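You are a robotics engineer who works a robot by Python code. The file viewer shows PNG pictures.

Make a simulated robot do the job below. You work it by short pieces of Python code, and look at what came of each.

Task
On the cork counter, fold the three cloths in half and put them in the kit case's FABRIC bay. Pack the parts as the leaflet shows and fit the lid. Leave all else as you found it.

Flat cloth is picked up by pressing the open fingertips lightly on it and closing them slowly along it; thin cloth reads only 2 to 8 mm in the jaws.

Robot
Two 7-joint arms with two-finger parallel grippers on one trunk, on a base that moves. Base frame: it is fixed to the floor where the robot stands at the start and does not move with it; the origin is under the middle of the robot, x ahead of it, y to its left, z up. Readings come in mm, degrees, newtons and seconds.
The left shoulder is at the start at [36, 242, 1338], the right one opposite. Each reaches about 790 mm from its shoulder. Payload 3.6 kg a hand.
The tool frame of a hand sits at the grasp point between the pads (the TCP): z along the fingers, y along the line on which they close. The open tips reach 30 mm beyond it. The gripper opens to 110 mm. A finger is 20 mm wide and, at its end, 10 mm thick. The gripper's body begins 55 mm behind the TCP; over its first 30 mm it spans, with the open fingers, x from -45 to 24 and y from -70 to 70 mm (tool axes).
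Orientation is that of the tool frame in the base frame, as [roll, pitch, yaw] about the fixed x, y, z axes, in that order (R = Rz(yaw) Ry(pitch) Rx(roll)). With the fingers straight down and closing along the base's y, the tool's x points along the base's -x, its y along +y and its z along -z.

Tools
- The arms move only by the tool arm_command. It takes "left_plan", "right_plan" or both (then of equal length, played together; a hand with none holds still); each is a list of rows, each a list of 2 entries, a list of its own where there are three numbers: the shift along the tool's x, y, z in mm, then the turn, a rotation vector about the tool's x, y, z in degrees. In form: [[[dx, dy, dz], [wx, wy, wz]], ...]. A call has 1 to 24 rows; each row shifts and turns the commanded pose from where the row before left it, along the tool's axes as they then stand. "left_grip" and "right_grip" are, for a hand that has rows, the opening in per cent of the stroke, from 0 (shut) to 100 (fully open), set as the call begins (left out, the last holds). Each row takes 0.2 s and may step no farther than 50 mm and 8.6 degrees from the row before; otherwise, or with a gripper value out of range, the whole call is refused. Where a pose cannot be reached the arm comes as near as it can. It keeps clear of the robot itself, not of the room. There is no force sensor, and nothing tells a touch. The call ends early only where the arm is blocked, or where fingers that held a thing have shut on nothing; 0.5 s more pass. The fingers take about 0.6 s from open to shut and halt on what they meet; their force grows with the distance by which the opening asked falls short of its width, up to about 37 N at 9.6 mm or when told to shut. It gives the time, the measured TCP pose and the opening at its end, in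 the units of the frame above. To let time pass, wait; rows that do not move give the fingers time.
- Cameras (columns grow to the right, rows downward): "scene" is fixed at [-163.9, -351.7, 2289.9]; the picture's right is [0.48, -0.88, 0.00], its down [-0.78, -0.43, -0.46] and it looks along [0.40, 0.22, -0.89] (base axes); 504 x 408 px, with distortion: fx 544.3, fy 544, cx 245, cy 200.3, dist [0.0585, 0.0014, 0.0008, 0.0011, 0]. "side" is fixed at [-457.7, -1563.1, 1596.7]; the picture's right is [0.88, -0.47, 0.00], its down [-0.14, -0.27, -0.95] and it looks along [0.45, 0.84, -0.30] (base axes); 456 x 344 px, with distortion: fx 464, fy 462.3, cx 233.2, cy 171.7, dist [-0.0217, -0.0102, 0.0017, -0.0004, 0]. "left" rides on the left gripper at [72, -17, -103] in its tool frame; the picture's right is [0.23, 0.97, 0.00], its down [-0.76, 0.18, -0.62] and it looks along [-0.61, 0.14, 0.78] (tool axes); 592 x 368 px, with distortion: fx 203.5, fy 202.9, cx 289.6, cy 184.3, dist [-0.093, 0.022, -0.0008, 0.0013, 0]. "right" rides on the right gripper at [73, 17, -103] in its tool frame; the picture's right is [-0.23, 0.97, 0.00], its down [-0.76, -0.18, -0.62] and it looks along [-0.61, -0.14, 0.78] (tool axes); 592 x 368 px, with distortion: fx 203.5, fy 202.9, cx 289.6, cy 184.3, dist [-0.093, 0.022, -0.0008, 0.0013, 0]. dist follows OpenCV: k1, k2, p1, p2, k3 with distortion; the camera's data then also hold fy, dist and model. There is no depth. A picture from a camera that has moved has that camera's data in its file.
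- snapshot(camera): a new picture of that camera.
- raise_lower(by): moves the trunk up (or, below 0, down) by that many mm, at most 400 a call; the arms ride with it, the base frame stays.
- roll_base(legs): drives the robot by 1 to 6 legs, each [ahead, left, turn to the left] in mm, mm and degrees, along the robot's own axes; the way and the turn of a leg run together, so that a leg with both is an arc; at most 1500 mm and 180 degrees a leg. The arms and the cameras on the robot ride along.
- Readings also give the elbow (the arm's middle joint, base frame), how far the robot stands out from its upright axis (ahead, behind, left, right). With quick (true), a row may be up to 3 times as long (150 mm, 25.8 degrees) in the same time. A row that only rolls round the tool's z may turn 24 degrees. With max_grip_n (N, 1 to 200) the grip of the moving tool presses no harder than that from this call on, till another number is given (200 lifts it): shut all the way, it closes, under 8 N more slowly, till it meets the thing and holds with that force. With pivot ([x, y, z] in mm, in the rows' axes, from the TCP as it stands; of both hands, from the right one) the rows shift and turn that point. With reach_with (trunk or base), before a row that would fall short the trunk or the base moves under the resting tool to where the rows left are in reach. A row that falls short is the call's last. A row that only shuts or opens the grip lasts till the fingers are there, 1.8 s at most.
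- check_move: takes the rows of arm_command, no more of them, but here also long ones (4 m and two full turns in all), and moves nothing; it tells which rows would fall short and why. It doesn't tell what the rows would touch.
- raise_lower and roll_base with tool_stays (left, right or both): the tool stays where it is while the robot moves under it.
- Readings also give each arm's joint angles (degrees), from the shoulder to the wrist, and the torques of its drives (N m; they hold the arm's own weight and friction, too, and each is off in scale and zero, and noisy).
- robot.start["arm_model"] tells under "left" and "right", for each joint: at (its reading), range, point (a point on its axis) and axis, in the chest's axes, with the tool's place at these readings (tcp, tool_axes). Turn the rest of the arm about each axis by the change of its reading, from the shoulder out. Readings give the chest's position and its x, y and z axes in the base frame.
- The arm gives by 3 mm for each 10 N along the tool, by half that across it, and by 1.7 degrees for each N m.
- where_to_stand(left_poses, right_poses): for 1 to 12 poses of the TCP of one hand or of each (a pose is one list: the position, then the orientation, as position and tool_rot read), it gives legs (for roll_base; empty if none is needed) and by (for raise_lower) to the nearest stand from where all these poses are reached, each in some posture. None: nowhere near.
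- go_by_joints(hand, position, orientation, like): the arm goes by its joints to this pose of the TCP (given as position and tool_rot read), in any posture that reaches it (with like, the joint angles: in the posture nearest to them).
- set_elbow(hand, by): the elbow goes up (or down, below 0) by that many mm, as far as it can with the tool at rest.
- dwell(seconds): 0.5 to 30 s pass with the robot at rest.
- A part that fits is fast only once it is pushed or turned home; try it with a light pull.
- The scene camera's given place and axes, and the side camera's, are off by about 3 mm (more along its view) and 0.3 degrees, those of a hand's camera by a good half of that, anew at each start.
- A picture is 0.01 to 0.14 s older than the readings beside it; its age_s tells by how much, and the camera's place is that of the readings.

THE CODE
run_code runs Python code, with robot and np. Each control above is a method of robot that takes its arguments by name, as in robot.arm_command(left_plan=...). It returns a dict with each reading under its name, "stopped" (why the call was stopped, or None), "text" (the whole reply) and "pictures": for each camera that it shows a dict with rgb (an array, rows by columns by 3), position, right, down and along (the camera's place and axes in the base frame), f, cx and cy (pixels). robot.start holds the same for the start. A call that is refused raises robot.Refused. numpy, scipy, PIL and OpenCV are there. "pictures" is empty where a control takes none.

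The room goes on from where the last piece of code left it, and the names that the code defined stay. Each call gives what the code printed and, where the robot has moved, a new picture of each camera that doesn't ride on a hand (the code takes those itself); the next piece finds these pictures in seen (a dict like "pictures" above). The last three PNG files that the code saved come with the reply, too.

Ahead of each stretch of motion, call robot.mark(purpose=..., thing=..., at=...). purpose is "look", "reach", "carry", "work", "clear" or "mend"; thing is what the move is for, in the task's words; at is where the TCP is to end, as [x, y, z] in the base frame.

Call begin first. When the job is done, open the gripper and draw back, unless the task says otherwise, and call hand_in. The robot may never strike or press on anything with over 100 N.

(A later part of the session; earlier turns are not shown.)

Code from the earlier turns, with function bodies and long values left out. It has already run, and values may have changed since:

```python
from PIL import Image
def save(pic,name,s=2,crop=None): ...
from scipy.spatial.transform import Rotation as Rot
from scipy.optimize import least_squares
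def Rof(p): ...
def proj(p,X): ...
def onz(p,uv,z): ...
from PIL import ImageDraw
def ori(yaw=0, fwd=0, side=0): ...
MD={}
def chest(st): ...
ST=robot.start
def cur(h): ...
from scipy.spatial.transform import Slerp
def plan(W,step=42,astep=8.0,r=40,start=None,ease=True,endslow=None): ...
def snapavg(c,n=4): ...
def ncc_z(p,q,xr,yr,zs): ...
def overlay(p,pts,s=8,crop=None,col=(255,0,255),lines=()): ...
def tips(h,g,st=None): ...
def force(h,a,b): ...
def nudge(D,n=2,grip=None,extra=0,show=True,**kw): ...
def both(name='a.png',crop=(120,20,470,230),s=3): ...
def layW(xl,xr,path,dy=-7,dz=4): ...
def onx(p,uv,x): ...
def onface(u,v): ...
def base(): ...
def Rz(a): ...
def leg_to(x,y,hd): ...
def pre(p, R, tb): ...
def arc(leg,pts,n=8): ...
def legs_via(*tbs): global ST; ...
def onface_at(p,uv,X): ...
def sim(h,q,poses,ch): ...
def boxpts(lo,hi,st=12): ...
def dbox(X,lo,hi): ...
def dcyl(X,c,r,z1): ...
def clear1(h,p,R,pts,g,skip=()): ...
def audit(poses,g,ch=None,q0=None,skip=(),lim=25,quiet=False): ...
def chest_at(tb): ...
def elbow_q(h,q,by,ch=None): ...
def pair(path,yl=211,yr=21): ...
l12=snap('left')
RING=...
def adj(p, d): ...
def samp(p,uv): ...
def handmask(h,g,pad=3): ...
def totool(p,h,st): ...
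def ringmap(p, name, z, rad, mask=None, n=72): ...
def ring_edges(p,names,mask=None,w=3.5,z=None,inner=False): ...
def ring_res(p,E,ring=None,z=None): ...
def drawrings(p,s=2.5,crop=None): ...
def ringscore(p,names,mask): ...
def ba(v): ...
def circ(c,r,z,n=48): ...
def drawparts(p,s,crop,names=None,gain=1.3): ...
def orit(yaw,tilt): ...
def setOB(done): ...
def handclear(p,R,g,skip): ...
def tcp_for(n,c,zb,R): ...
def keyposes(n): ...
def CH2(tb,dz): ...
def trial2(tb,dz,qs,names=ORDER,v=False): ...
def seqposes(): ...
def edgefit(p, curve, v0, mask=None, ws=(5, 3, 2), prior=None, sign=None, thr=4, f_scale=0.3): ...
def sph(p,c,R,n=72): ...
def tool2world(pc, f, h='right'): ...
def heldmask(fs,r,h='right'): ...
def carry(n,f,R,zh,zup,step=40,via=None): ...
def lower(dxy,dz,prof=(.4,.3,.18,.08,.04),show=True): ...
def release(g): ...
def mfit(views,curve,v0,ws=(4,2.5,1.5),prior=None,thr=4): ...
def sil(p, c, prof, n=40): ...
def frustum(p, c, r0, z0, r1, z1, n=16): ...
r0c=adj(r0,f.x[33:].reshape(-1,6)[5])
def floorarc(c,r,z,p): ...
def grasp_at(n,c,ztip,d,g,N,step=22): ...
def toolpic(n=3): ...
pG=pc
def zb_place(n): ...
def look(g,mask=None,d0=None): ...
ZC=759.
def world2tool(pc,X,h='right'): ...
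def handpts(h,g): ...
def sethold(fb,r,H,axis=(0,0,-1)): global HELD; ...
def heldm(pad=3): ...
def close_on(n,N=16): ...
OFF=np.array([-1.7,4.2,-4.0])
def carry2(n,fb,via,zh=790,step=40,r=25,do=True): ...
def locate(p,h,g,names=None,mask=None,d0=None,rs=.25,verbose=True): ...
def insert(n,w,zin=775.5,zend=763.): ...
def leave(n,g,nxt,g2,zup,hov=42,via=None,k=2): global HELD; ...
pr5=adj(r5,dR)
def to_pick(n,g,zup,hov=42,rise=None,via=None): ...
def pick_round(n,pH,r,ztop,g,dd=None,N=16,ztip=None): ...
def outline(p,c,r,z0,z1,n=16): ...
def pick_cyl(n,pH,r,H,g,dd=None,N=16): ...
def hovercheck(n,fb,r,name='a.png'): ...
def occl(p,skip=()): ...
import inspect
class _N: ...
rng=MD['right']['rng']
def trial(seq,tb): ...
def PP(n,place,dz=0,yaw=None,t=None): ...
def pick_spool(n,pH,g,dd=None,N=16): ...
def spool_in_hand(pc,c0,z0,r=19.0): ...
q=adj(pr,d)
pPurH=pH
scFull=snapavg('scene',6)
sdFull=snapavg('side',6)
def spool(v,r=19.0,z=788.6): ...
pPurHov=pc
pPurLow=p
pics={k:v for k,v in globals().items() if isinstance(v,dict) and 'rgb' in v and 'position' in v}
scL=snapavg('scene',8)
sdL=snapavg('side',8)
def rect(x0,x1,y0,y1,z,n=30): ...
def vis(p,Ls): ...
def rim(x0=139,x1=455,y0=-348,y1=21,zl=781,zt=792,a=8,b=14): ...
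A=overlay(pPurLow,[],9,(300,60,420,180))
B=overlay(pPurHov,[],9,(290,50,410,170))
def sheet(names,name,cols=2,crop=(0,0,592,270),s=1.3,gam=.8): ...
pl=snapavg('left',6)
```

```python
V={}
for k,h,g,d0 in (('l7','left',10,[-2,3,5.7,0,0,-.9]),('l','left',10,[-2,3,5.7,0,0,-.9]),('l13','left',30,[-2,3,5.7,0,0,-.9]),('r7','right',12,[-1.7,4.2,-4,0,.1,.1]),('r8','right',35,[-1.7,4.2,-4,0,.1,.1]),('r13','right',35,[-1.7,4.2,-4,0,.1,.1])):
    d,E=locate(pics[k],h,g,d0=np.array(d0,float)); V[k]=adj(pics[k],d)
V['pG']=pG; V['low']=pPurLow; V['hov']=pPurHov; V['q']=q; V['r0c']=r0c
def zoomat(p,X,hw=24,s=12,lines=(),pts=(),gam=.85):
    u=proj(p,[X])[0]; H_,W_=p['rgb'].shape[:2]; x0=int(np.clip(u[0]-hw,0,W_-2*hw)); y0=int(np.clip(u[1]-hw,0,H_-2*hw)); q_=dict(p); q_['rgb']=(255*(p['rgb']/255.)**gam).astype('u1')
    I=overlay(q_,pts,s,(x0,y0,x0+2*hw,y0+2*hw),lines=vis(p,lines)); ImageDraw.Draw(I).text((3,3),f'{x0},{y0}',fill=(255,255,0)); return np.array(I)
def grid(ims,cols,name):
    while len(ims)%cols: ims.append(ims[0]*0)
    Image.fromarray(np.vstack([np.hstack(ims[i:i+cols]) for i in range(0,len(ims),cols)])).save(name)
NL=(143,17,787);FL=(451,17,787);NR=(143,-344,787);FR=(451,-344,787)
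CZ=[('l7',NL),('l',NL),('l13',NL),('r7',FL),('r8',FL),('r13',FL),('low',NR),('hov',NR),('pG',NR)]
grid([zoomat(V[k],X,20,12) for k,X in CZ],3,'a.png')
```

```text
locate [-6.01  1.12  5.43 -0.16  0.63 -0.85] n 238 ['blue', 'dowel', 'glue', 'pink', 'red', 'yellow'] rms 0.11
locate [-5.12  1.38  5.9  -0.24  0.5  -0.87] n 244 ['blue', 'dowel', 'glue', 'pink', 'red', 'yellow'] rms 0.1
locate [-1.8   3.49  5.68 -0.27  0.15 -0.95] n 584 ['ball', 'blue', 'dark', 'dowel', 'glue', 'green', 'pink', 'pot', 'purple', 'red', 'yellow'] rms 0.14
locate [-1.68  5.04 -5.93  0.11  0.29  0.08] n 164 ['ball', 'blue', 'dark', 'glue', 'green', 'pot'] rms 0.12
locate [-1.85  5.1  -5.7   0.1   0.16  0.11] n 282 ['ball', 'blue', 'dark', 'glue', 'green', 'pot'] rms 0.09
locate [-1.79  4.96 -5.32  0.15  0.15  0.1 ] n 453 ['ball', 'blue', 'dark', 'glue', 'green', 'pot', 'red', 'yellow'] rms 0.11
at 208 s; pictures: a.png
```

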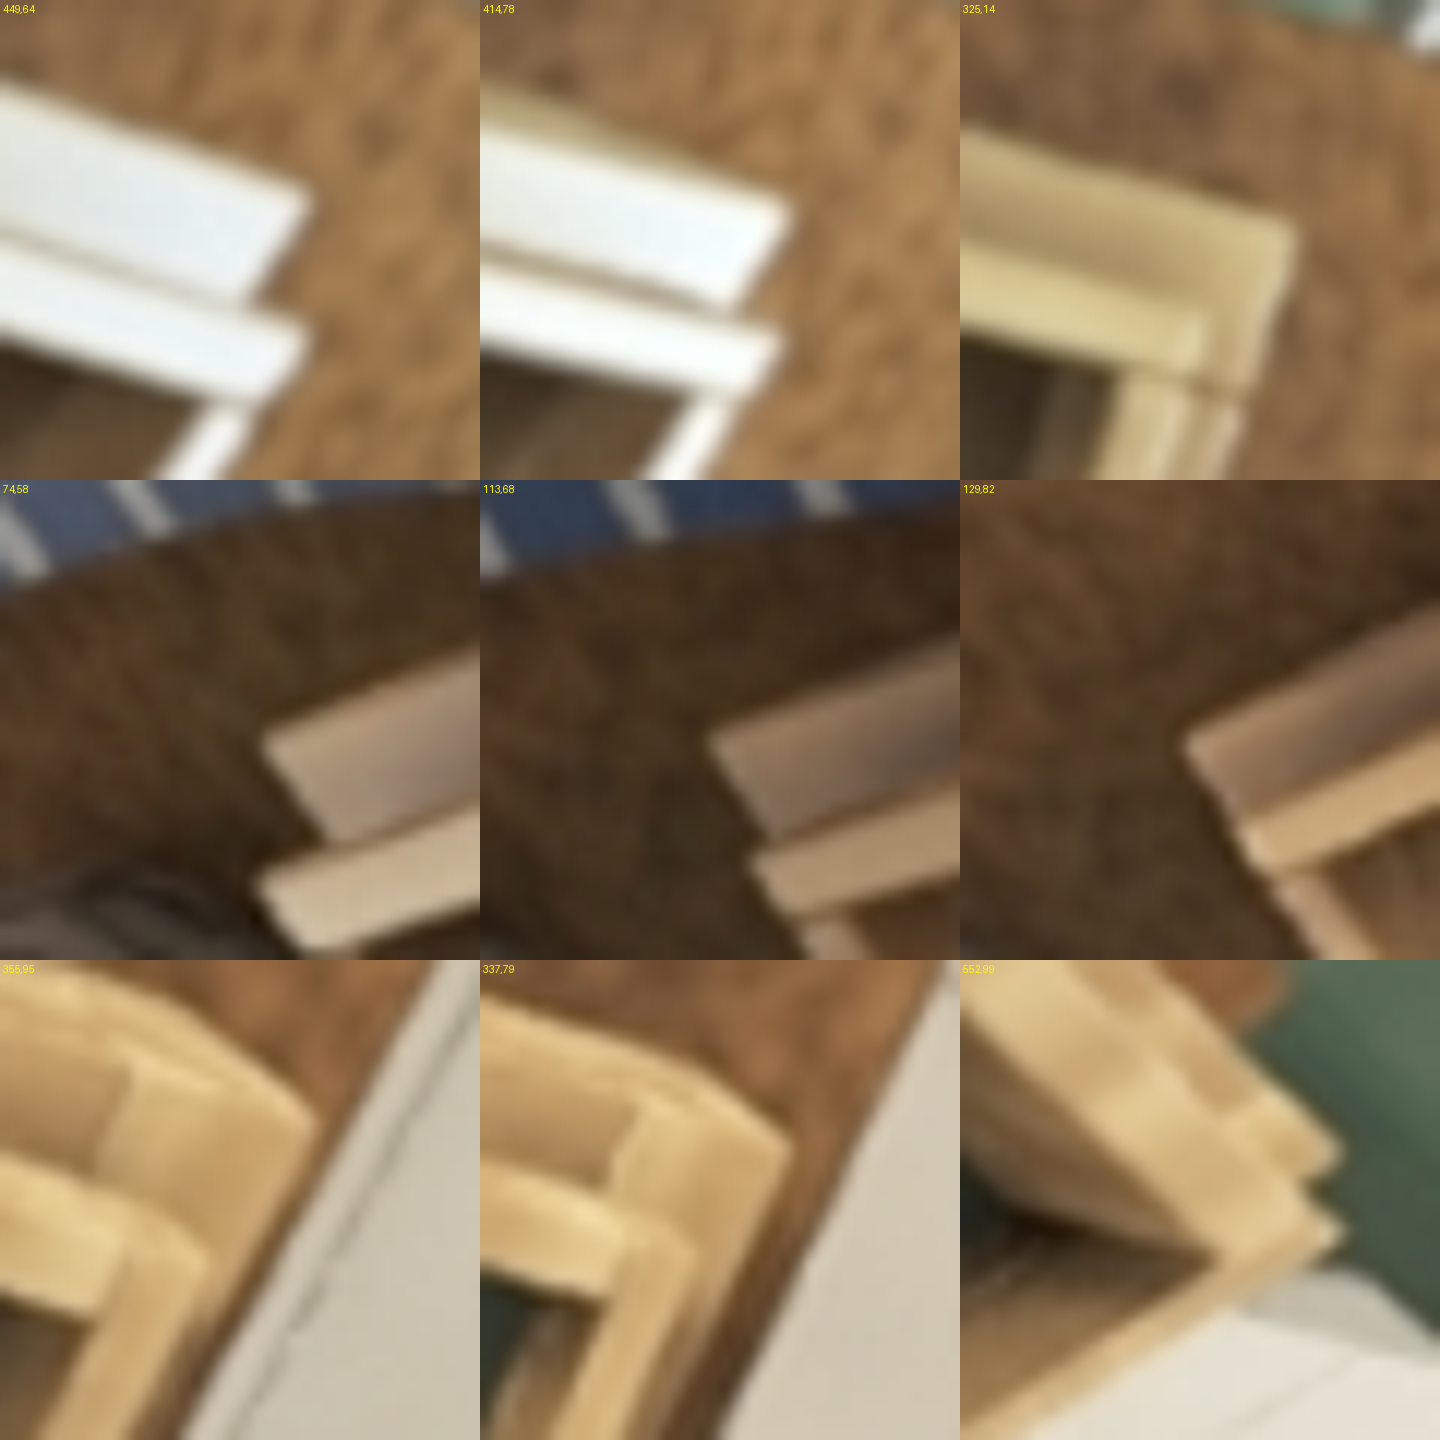

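```python
OBS=[('l7',(449,64),(-1,1),[(315,195),(317,335),(205,398)]),('l',(414,78),(-1,1),[(320,205),(315,337),(215,393)]),('l13',(325,14),(-1,1),[(340,230),(247,315),(162,367)]),
('r7',(74,58),(1,1),[(257,262),(250,400),None]),('r8',(113,68),(1,1),[(225,258),(265,380),(363,430)]),('r13',(129,82),(1,1),[(222,262),None,(355,388)]),
('low',(355,95),(-1,-1),[(320,160),(212,295),(92,360)]),('hov',(337,79),(-1,-1),[(317,188),(218,292),(130,340)]),('pG',(552,99),(-1,-1),[(387,195),(392,272),(265,298)])]
def cpt(v,s,k):
    cx,cy,hx,hy,yaw,zl,zt,a,b=v; o=[0,a,b][k]; return np.array([cx,cy,0])+Rz(yaw)@np.array([s[0]*(hx-o),s[1]*(hy-o),zl if k==0 else zt])
def rs(v):
    r=[]
    for k,o,s,P in OBS:
        for i,u in enumerate(P):
            if u: r+=list(proj(V[k],[cpt(v,s,i)])[0]-(np.array(o)+(np.array(u)+.5)/12-.5))
    return np.array(r)
f=least_squares(rs,[297,-163.5,158,184,0,781,792,8,14],loss='soft_l1',f_scale=.4); print(f.x.round(2),np.sqrt(np.mean(f.fun**2))); print(np.sqrt(np.diag(np.linalg.inv(f.jac.T@f.jac))).round(2)*.4); print(f.fun.round(1).reshape(-1,2).tolist())
CS=f.x
def boxl(c,hx,hy,yaw,z,n=40):
    return [np.array([c[0],c[1],0])+L@Rz(yaw).T for L in rect(-hx,hx,-hy,hy,z,n)]
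def caselines(v,bottom=True):
    cx,cy,hx,hy,yaw,zl,zt,a,b=v; c=(cx,cy)
    return (boxl(c,hx,hy,yaw,ZC) if bottom else [])+boxl(c,hx,hy,yaw,zl)+boxl(c,hx-a,hy-a,yaw,zt)+boxl(c,hx-b,hy-b,yaw,zt)
grid([zoomat(V[k],X,20,12,caselines(CS)) for k,X in CZ],3,'a.png')
grid([zoomat(V['r0c'],FR,30,12,caselines(CS)),zoomat(V['l13'],FR,30,12,caselines(CS))],2,'b.png')
```

```text
[ 2.9532e+02 -1.6281e+02  1.5561e+02  1.8663e+02 -2.0000e-02  7.8327e+02
  7.9345e+02  7.0500e+00  1.2060e+01] 0.5784703176411057
[0.108 0.12  0.128 0.18  0.032 0.252 0.2   0.164 0.156]
[[-1.6, 0.4], [-1.5, 0.1], [-0.5, 0.3], [-1.7, 0.0], [-2.0, -0.2], [-0.8, -0.2], [-0.3, -0.3], [0.3, -0.6], [0.4, -0.2], [-0.2, 0.2], [-0.1, 0.6], [-0.3, 0.3], [-0.3, -0.0], [-0.3, 0.3], [-0.2, 0.2], [-0.2, -0.3], [0.2, -0.1], [0.4, 0.7], [0.2, 0.2], [0.0, -0.5], [0.5, 0.0], [-0.2, 0.2], [0.1, -0.3], [-0.3, 0.1], [0.1, 0.4]]
at 208 s; pictures: a.png, b.png
```

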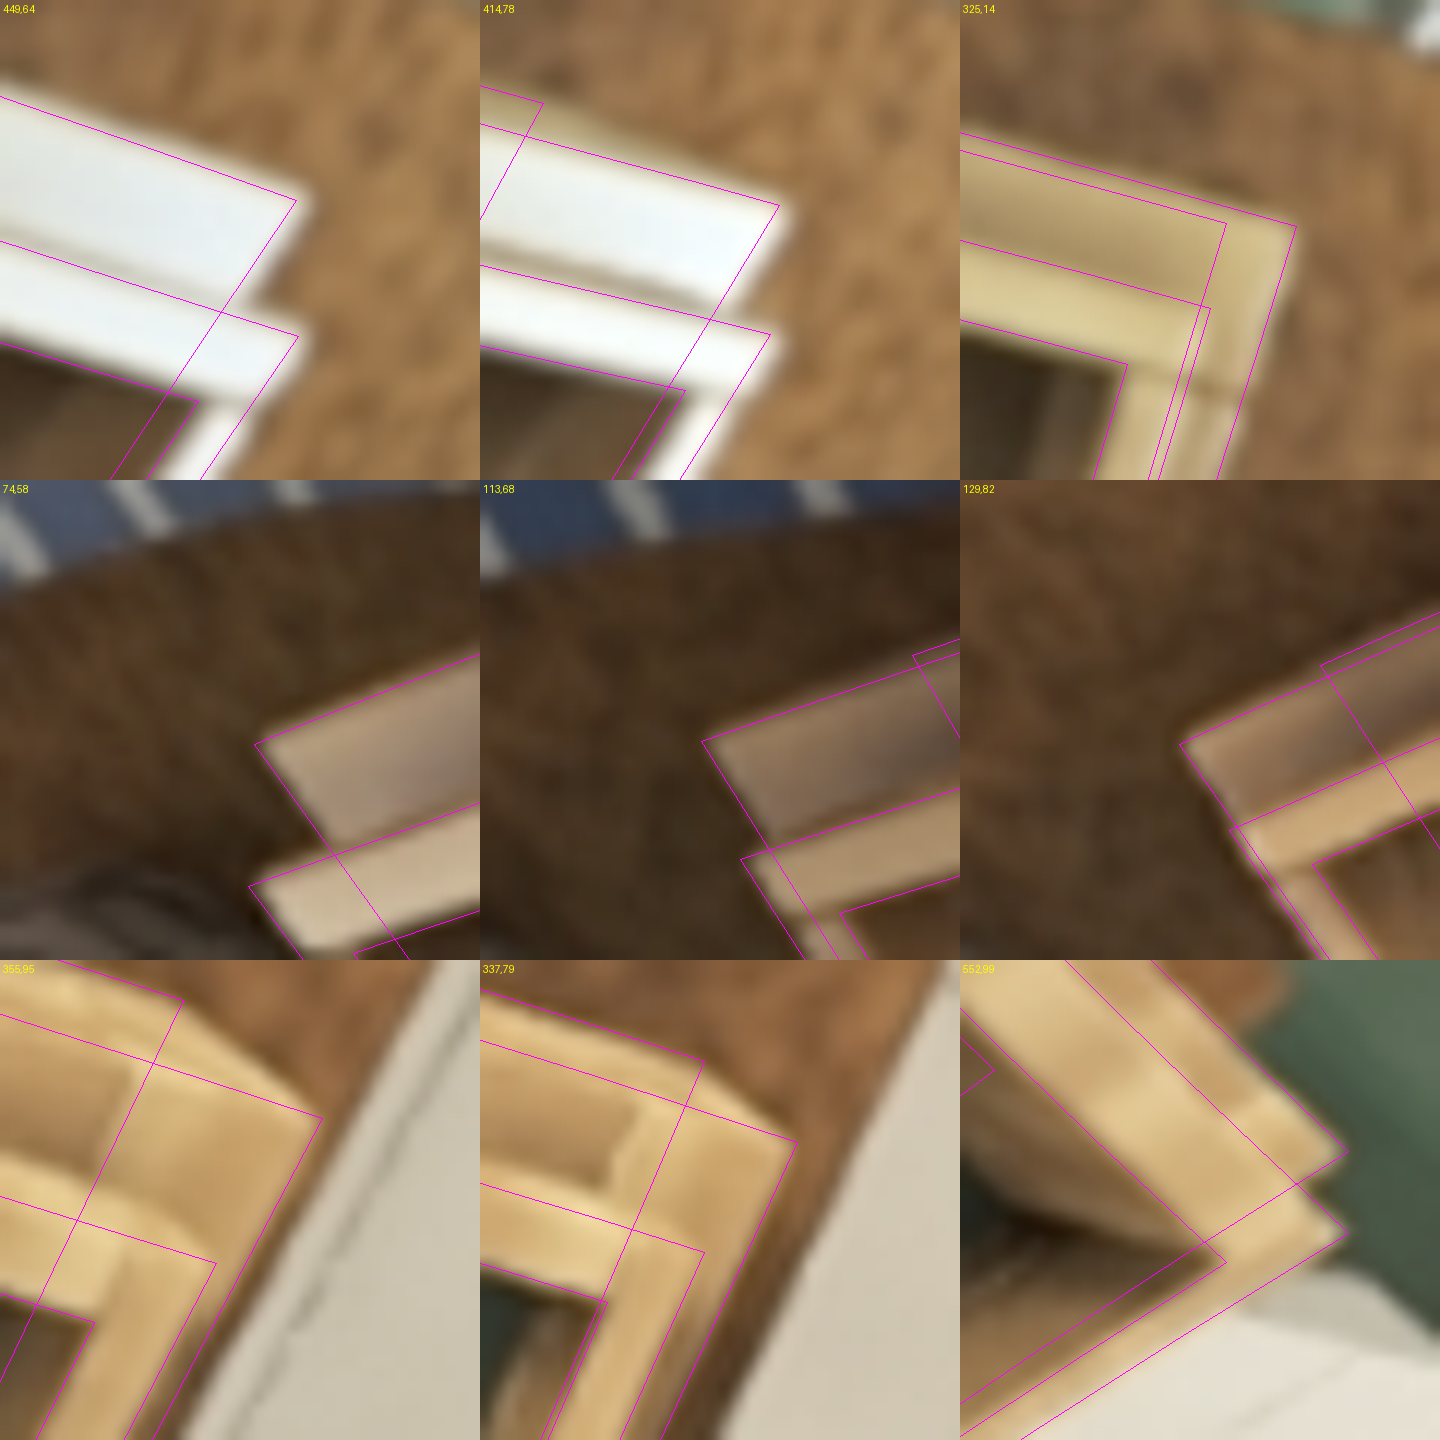

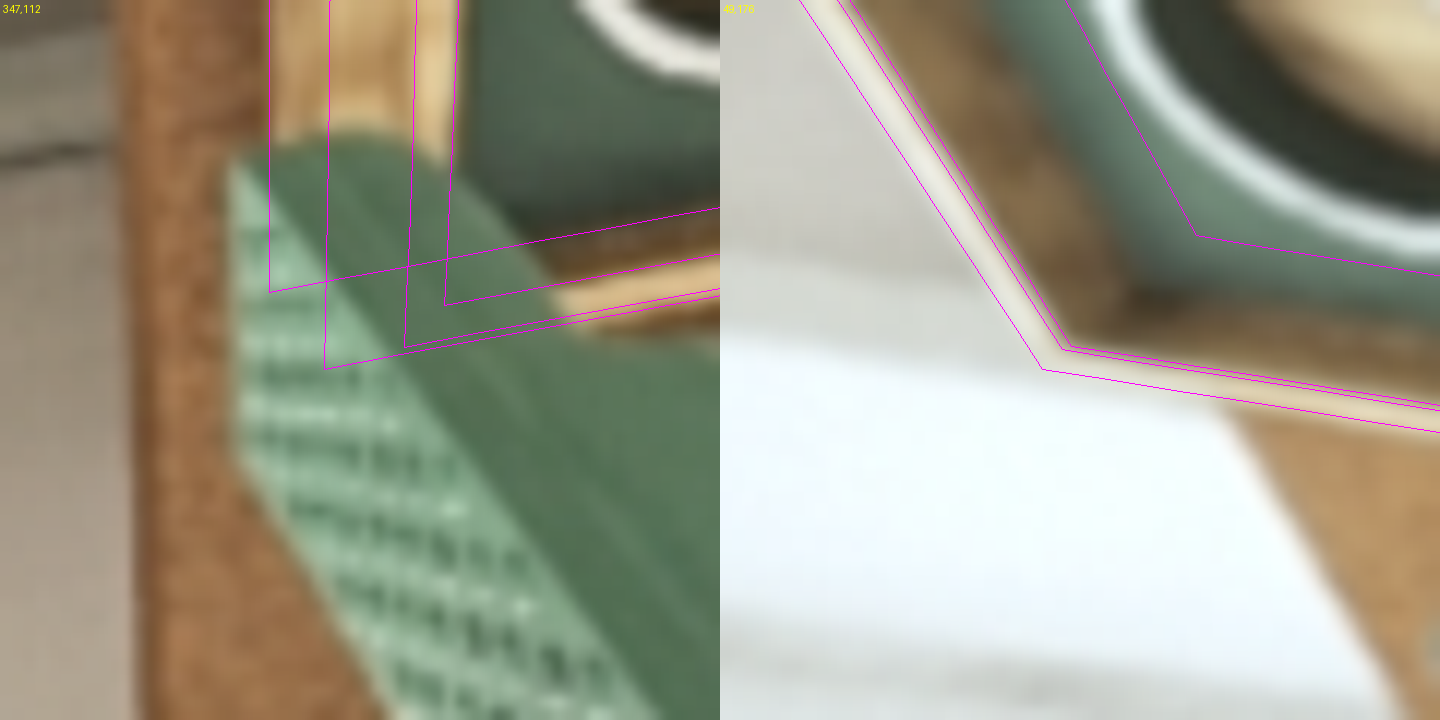

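```python
save(scFull,'a.png',7,(170,205,360,385)); 
A=overlay(scFull,[],7,(170,205,360,385),lines=caselines(CS)+[circ(RING[k],RING[k][2],780) for k in RING]); A.save('a.png')
overlay(sdFull,[],8,(165,160,305,300),lines=caselines(CS)).save('b.png')
```

```text
at 208 s; pictures: a.png, b.png
```

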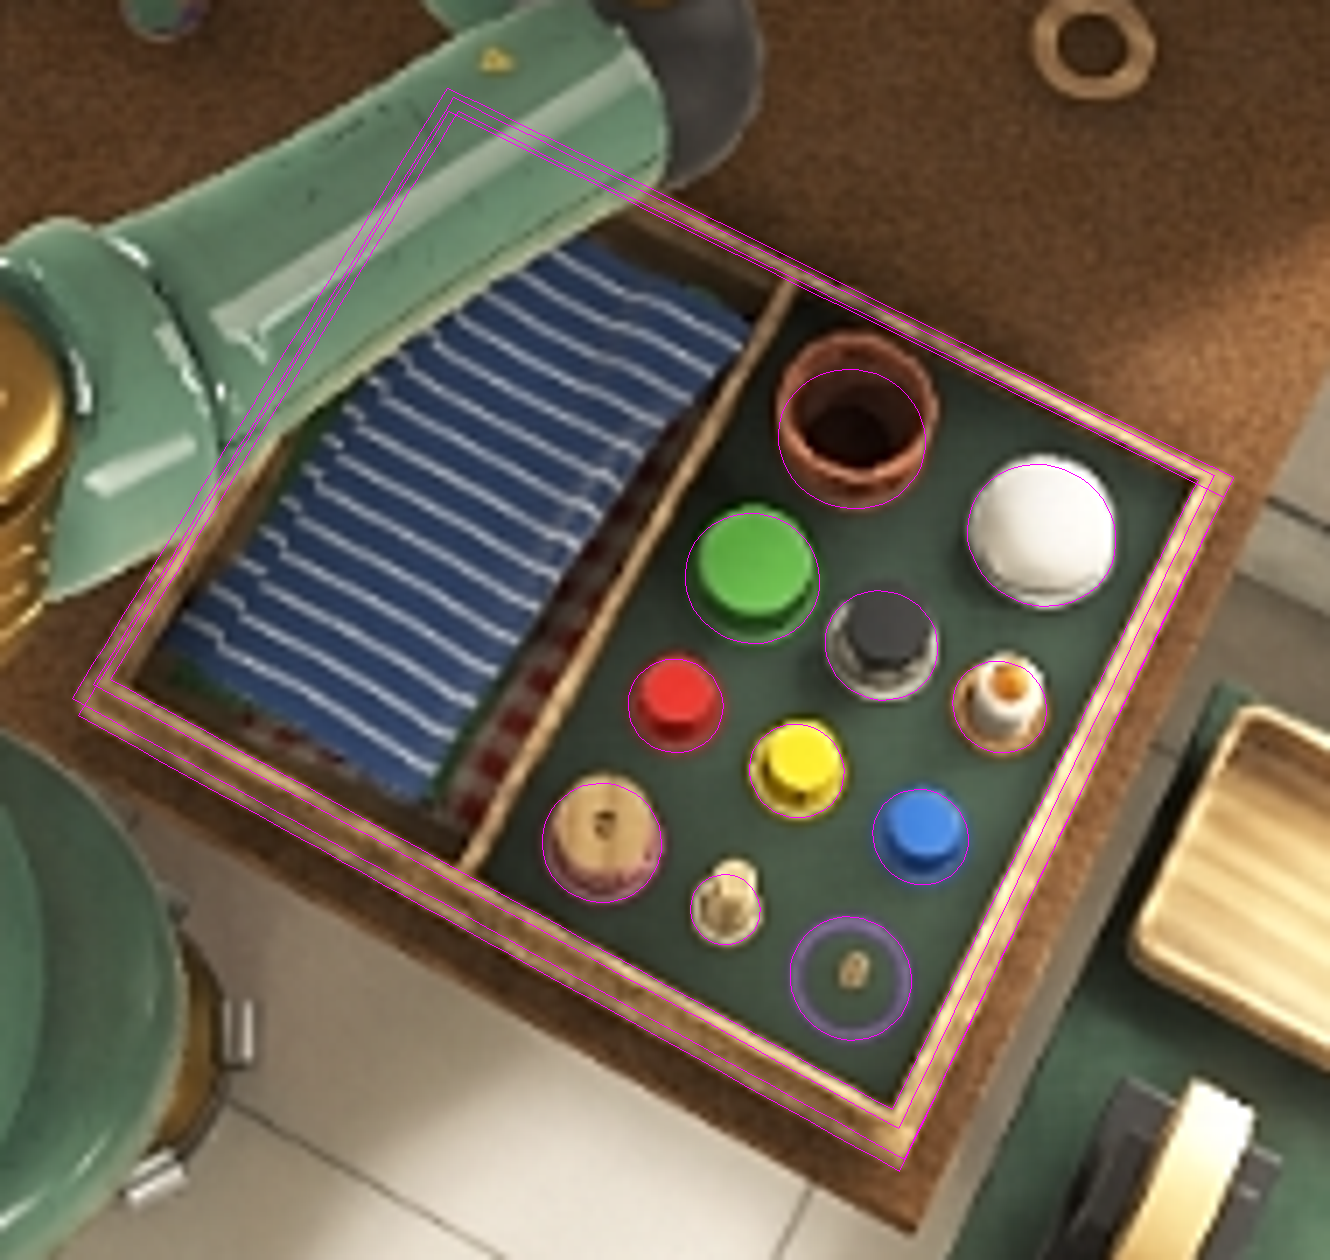

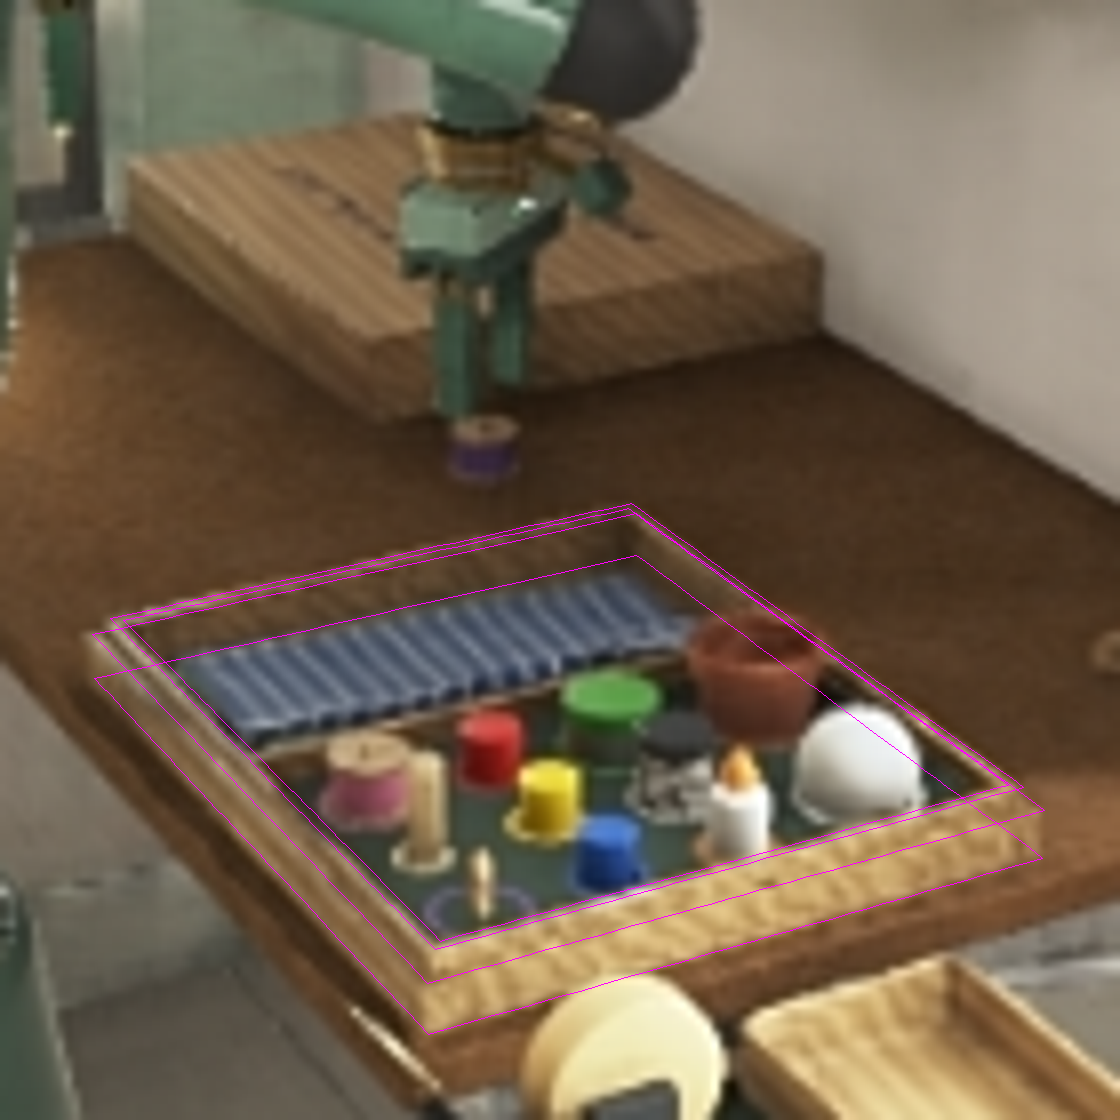

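```python
def seg(a,b,n=30,t0=.05,t1=.95):
    t=np.linspace(t0,t1,n)[:,None]; return np.array(a,float)*(1-t)+np.array(b,float)*t
def lidc(v,s,z):
    cx,cy,yaw,hx,hy=v[:5]; return np.array([cx,cy,0])+Rz(yaw)@np.array([s[0]*hx,s[1]*hy,z])
def lidlines(v,z0=ZC):
    L=boxl(v[:2],v[3],v[4],v[2],z0)+boxl(v[:2],v[3],v[4],v[2],z0+v[5])
    for s in ((1,1),(1,-1),(-1,1),(-1,-1)): L.append(seg(lidc(v,s,z0),lidc(v,s,z0+v[5]),4,0,1))
    return L
LV=[563,436,0,155.6,186.6,54]
overlay(scL,[],7,(60,65,225,210),lines=lidlines(LV)).save('a.png')
A=overlay(sdFull,[[*RING['dowel'][:2],z] for z in (820,830)]+[[*RING['glue'][:2],z] for z in (820,830)]+[[RING['pot'][0],RING['pot'][1]-31,z] for z in (820,830)],9,(175,165,300,275),lines=lidlines(LV)); A.save('b.png')
ims=[np.array(overlay(p_,[],1.5,(0,0,592,368),lines=vis(p_,lidlines(LV)))) for p_ in (pPurH,adj(pr5,np.zeros(6)),adj(l12,np.r_[-2,3,5.7,0,0,-.9]),adj(pl,np.r_[-2,3,5.7,0,0,-.9]))]
grid(ims,2,'c.png')
```

```text
at 208 s; pictures: a.png, b.png, c.png
```

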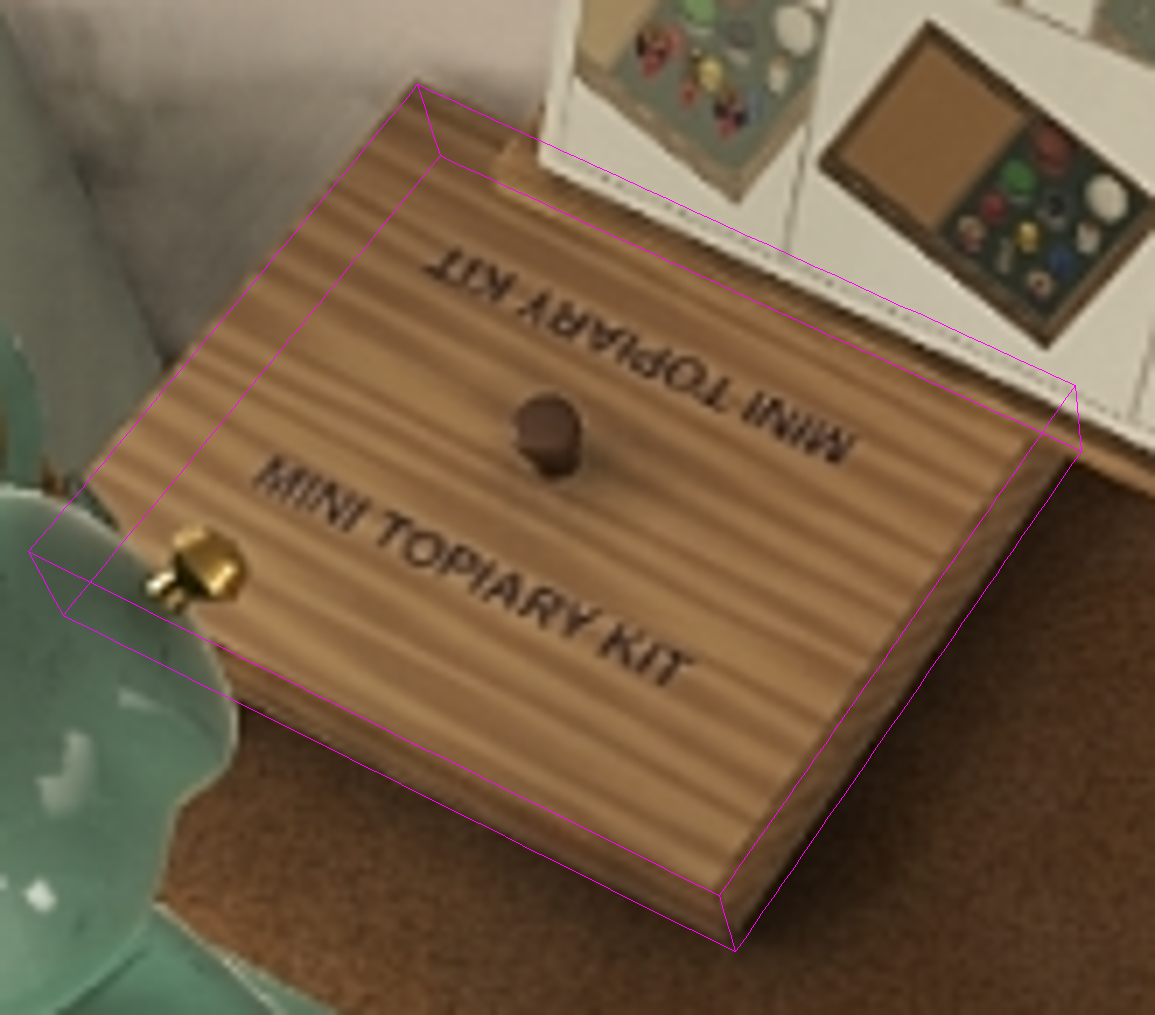

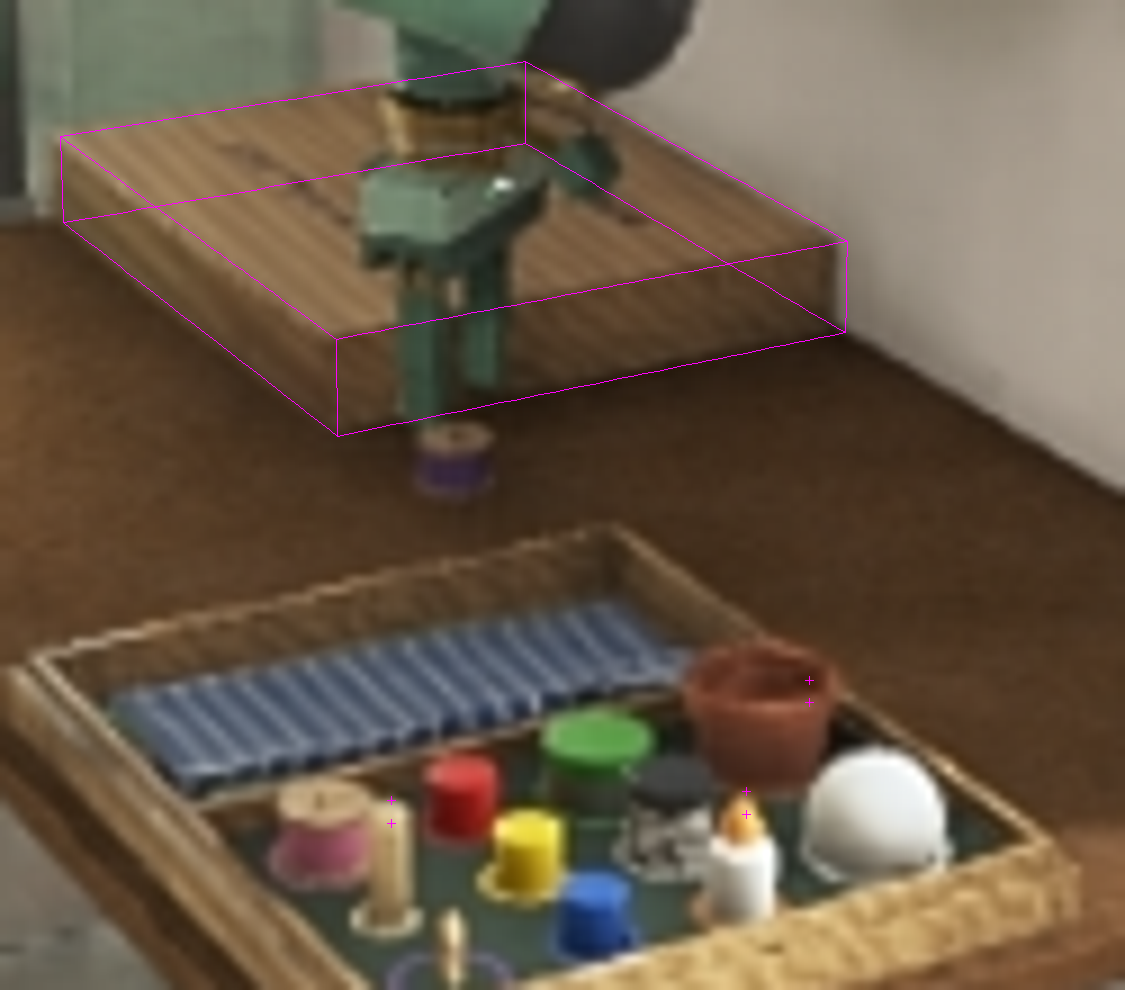

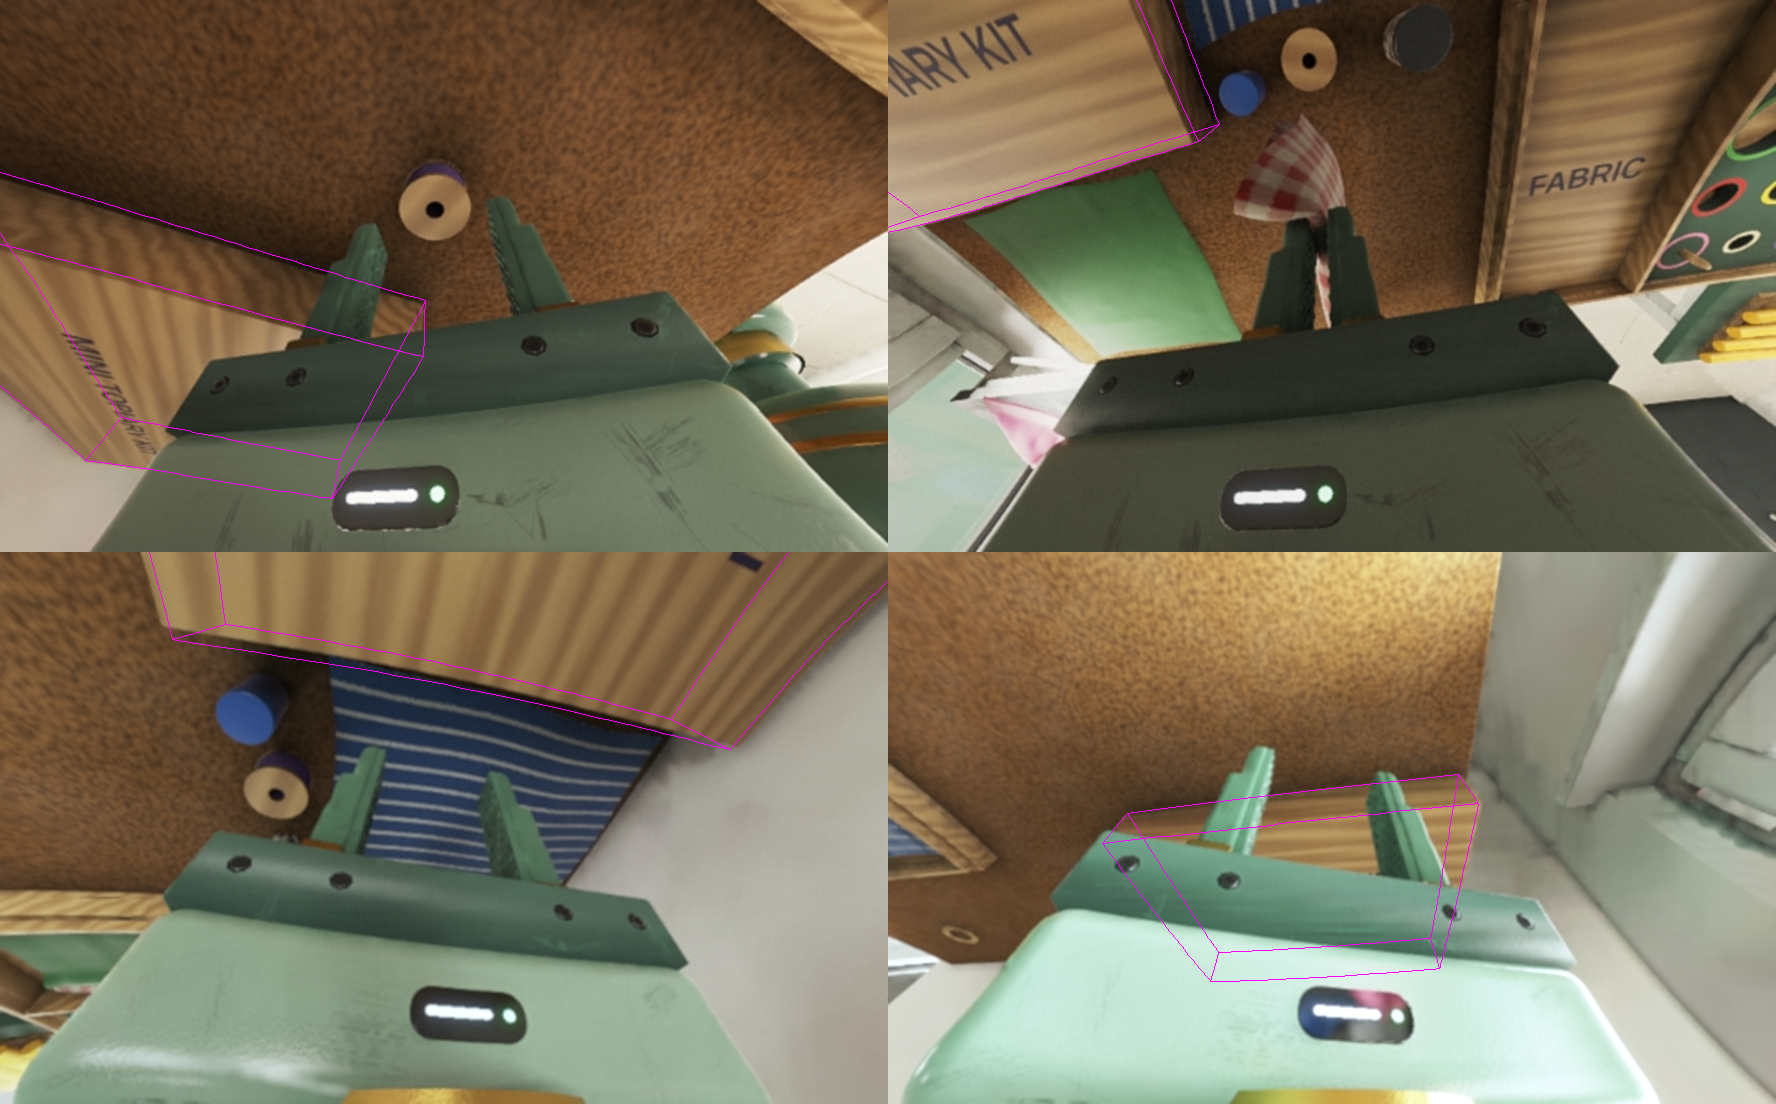

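```python
def lidE(v,z0,names):
    T=z0+v[5]; c=lambda s,z:lidc(v,s,z); D={}
    for nm,(a,b) in {'N':((-1,-1),(-1,1)),'F':((1,-1),(1,1)),'L':((-1,1),(1,1)),'R':((-1,-1),(1,-1))}.items():
        D['t'+nm]=(c(a,T),c(b,T)); D['b'+nm]=(c(a,z0),c(b,z0))
    return [seg(*D[n[0]],n[3] if len(n)>3 else 30,n[1],n[2]) for n in names]
f_=lambda v,p: lidE([v[0],v[1],v[2],155.6,186.6,v[3]],ZC,[('tL',.22,.95),('tN',.03,.7),('tR',.03,.85),('bR',.03,.9),('bN',.03,.7),('tF',.86,.98,6)] if p is scL else [('tF',.03,.95),('tL',.55,.97),('tR',.5,.97),('bR',.45,.97)])
v,e=mfit([(scL,None),(sdL,None)],f_,[562,438,0,54],ws=(6,4,3),thr=2); print(v,e)
v1,e=mfit([(scL,None)],lambda v,p:f_([*v,54],p),[562,438,0],ws=(6,4,3),thr=2); print(v1,e)
LV=[*v[:3],155.6,186.6,v[3]]
# knob
kt=onz(scL,(60+(547+.5)/7-.5,65+(424+.5)/7-.5),841); print('knob top',kt)
# chest underside, from the side picture
A=overlay(sdL,[[x,239,z] for x in (16,116,166,216) for z in (800,850,900,950,1000)],5,(90,150,260,300)); A.save('a.png')
qL=ST['left_joint angles']; rl=MD['left']['rng']; print(rl.tolist())
def trialL(seq,tb,q,start,dz=0):
    c,Rc=chest_at(tb); ch=(c+[0,0,dz],Rc); out=[]; p,R=start
    for nm,(p1,R1) in seq:
        p1=np.array(p1,float); sl=Slerp([0,1],Rot.from_matrix([R,R1])); P=[(p+(p1-p)*s,sl(s).as_matrix()) for s in np.linspace(.1,1,10)]
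        S=sim('left',q,P,ch); q=S[-1][0]; mg=np.minimum(q-rl[:,0],rl[:,1]-q)
        out.append(f"{nm}: e{max(s[1] for s in S):.1f} m{mg.min():.0f}(q{mg.argmin()+1})"); p,R=p1,R1
    print(' | '.join(out),q.round().astype(int).tolist(),'el',S[-1][2][3].round()); return q
b0=tuple(base())
for yaw in (-20,-50,-90):
  for by in (60,20,-20):
    R=ori(yaw); dy=239-by; print(yaw,by,end=' ')
    trialL([('hov',((563,435,880),R)),('knob',((563,435,841),R)),('back',((440,380,900),R)),('pre',((375,-166+dy,928),R)),('hi',((297+16,-166+dy,928),R)),('fit',((297+16,-166+dy,865),R))],b0,qL,cur('left'))
```

```text
[5.6456e+02 4.4090e+02 1.0000e-01 5.3700e+01] [(149, 0.14), (119, 0.32)]
[ 5.6493e+02  4.4055e+02 -5.0000e-02] [(147, 0.14)]
knob top [566.44440949 439.93193863 841.        ]
[[-66.0, 170.0], [-23.0, 147.0], [-147.0, 147.0], [2.0, 144.0], [-164.0, 164.0], [-164.0, 164.0], [-172.0, 172.0]]
-20 60 hov: e0.0 m55(q2) | knob: e0.0 m53(q2) | back: e0.0 m33(q4) | pre: e62.7 m1(q2) | hi: e62.3 m1(q2) | fit: e68.8 m1(q2) [55, -22, -80, 68, 86, -124, 114] el [ 331.  337. 1083.]
-20 20 hov: e0.0 m55(q2) | knob: e0.0 m53(q2) | back: e0.0 m33(q4) | pre: e0.0 m2(q2) | hi: e0.1 m1(q2) | fit: e0.1 m1(q2) [77, -22, -102, 76, 103, -98, 111] el [ 341.  337. 1105.]
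-20 -20 hov: e0.0 m55(q2) | knob: e0.0 m53(q2) | back: e0.0 m33(q4) | pre: e0.0 m10(q2) | hi: e0.1 m9(q2) | fit: e0.1 m8(q2) [79, -15, -103, 87, 102, -97, 115] el [ 359.  374. 1108.]
-50 60 hov: e0.0 m55(q2) | knob: e0.0 m53(q2) | back: e0.0 m33(q4) | pre: e61.7 m1(q2) | hi: e61.3 m1(q2) | fit: e68.8 m1(q2) [55, -22, -79, 68, 86, -124, 84] el [ 330.  337. 1081.]
-50 20 hov: e0.0 m55(q2) | knob: e0.0 m53(q2) | back: e0.0 m33(q4) | pre: e0.0 m2(q2) | hi: e0.1 m1(q2) | fit: e0.1 m1(q2) [77, -22, -102, 76, 102, -99, 81] el [ 340.  337. 1104.]
-50 -20 hov: e0.0 m55(q2) | knob: e0.0 m53(q2) | back: e0.0 m33(q4) | pre: e0.0 m10(q2) | hi: e0.1 m9(q2) | fit: e0.1 m9(q2) [78, -14, -102, 87, 102, -99, 85] el [ 358.  375. 1103.]
-90 60 hov: e0.0 m55(q2) | knob: e0.0 m53(q2) | back: e0.0 m33(q4) | pre: e63.0 m1(q2) | hi: e60.3 m1(q2) | fit: e43.0 m1(q2) [62, -22, -88, 69, 91, -114, 42] el [ 339.  337. 1102.]
-90 20 hov: e0.0 m55(q2) | knob: e0.0 m53(q2) | back: e0.0 m33(q4) | pre: e0.0 m2(q2) | hi: e0.1 m2(q2) | fit: e0.1 m1(q2) [75, -22, -100, 76, 101, -101, 42] el [ 338.  338. 1097.]
-90 -20 hov: e0.0 m55(q2) | knob: e0.0 m53(q2) | back: e0.0 m33(q4) | pre: e0.0 m10(q2) | hi: e0.1 m9(q2) | fit: e0.1 m9(q2) [76, -14, -101, 87, 101, -101, 45] el [ 355.  377. 1095.]
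at 208 s; pictures: a.png
```

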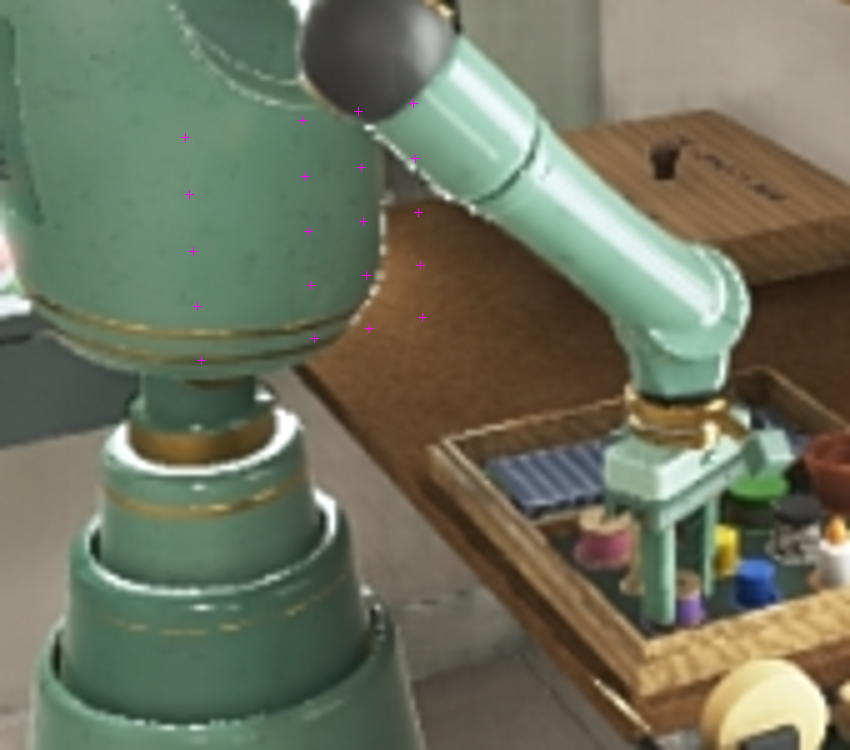

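```python
q0=ST['right_joint angles']; KN=np.array([565.,440.]); CC=CS[:2]
def trialR(seq,q=None,start=None,ch=None):
    ch=ch or chest(ST); q=q0 if q is None else q; out=[]; p,R=start or cur('right')
    for nm,(p1,R1) in seq:
        p1=np.array(p1,float); sl=Slerp([0,1],Rot.from_matrix([R,R1])); P=[(p+(p1-p)*s,sl(s).as_matrix()) for s in np.linspace(.1,1,10)]
        S=sim('right',q,P,ch); q=S[-1][0]; Q=np.array([s[0] for s in S]); mg=np.minimum(Q-rng[:,0],rng[:,1]-Q).min(0)
        out.append(f"{nm}: e{max(s[1] for s in S):.1f} m{mg.min():.0f}(q{mg.argmin()+1}) {q.round().astype(int).tolist()} el{S[-1][2][3].round().astype(int).tolist()}"); p,R=p1,R1
    print('\n   '.join(out)); return q
for yaw,t in ((222,-28),(222,-35),(210,-32)):
    R=orit(yaw,t); g=lambda c,z:np.array([c[0],c[1],z])-17*R[:,2]-OFF
    print(yaw,t); seq=[('up',((194,-305,885),cur('right')[1])),('mid',((380,0,900),orit(170,t/2))),('hov',(g(KN,865),R)),('knob',(g(KN,830),R)),('back',(g((490,300),890),R)),('pre',(g((380,-150),916),R)),('hi',(g(CC,916),R)),('fit',(g(CC,854),R))]
    trialR(seq)
    rows,_=plan({'right':[s[1] for s in seq]},step=130,astep=24,r=3,ease=False); print(len(rows['right']),robot.check_move(right_plan=rows['right'])['text'][:500])
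```

```text
222 -28
up: e0.1 m23(q4) [78, 119, -108, 121, -119, 66, 47] el[-42, -289, 1241]
   mid: e0.0 m3(q4) [82, 60, -102, 136, -156, 93, 64] el[253, -261, 1155]
   hov: e0.1 m4(q2) [78, -19, -93, 44, -135, 63, 11] el[350, 127, 1112]
   knob: e0.4 m1(q2) [73, -22, -90, 36, -139, 60, 8] el[335, 141, 1091]
   back: e0.1 m7(q2) [81, 14, -95, 100, -151, 76, 30] el[378, -53, 1117]
   pre: e0.1 m11(q4) [82, 100, -99, 125, -105, 50, -34] el[58, -316, 1209]
   hi: e0.2 m10(q4) [80, 116, -103, 134, -101, 45, -43] el[-25, -297, 1235]
   fit: e0.1 m11(q4) [79, 108, -114, 128, -106, 32, -36] el[10, -308, 1219]
14 every row is in reach
222 -35
up: e0.1 m23(q4) [78, 119, -108, 121, -119, 66, 47] el[-42, -289, 1241]
   mid: e0.0 m2(q4) [82, 61, -104, 137, -162, 94, 66] el[252, -261, 1154]
   hov: e0.2 m1(q5) [77, -14, -95, 54, -143, 58, 23] el[358, 101, 1102]
   knob: e0.0 m7(q2) [73, -16, -95, 47, -143, 53, 22] el[345, 112, 1083]
   back: e0.0 m7(q5) [81, 17, -99, 104, -157, 70, 39] el[376, -66, 1119]
   pre: e0.2 m5(q5) [88, 103, -107, 124, -96, 41, -41] el[41, -314, 1206]
   hi: e0.2 m12(q4) [86, 119, -110, 132, -91, 40, -54] el[-44, -290, 1224]
   fit: e0.1 m13(q4) [87, 111, -123, 125, -91, 27, -53] el[-10, -303, 1209]
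14 every row is in reach
210 -32
up: e0.1 m23(q4) [78, 119, -108, 121, -119, 66, 47] el[-42, -289, 1241]
   mid: e0.0 m2(q4) [82, 60, -103, 137, -159, 94, 65] el[253, -261, 1154]
   hov: e0.3 m3(q5) [77, -19, -94, 49, -149, 66, 31] el[348, 126, 1106]
   knob: e0.1 m1(q2) [72, -22, -95, 41, -149, 61, 31] el[334, 138, 1088]
   back: e0.1 m4(q5) [83, 13, -100, 102, -160, 80, 48] el[381, -43, 1124]
   pre: e0.2 m1(q5) [87, 103, -106, 129, -116, 43, -12] el[41, -314, 1207]
   hi: e0.2 m7(q4) [83, 119, -109, 137, -111, 38, -24] el[-45, -289, 1230]
   fit: e0.2 m7(q4) [86, 112, -124, 131, -121, 27, -14] el[-13, -302, 1210]
14 every row is in reach
at 208 s; pictures: scene, side
```

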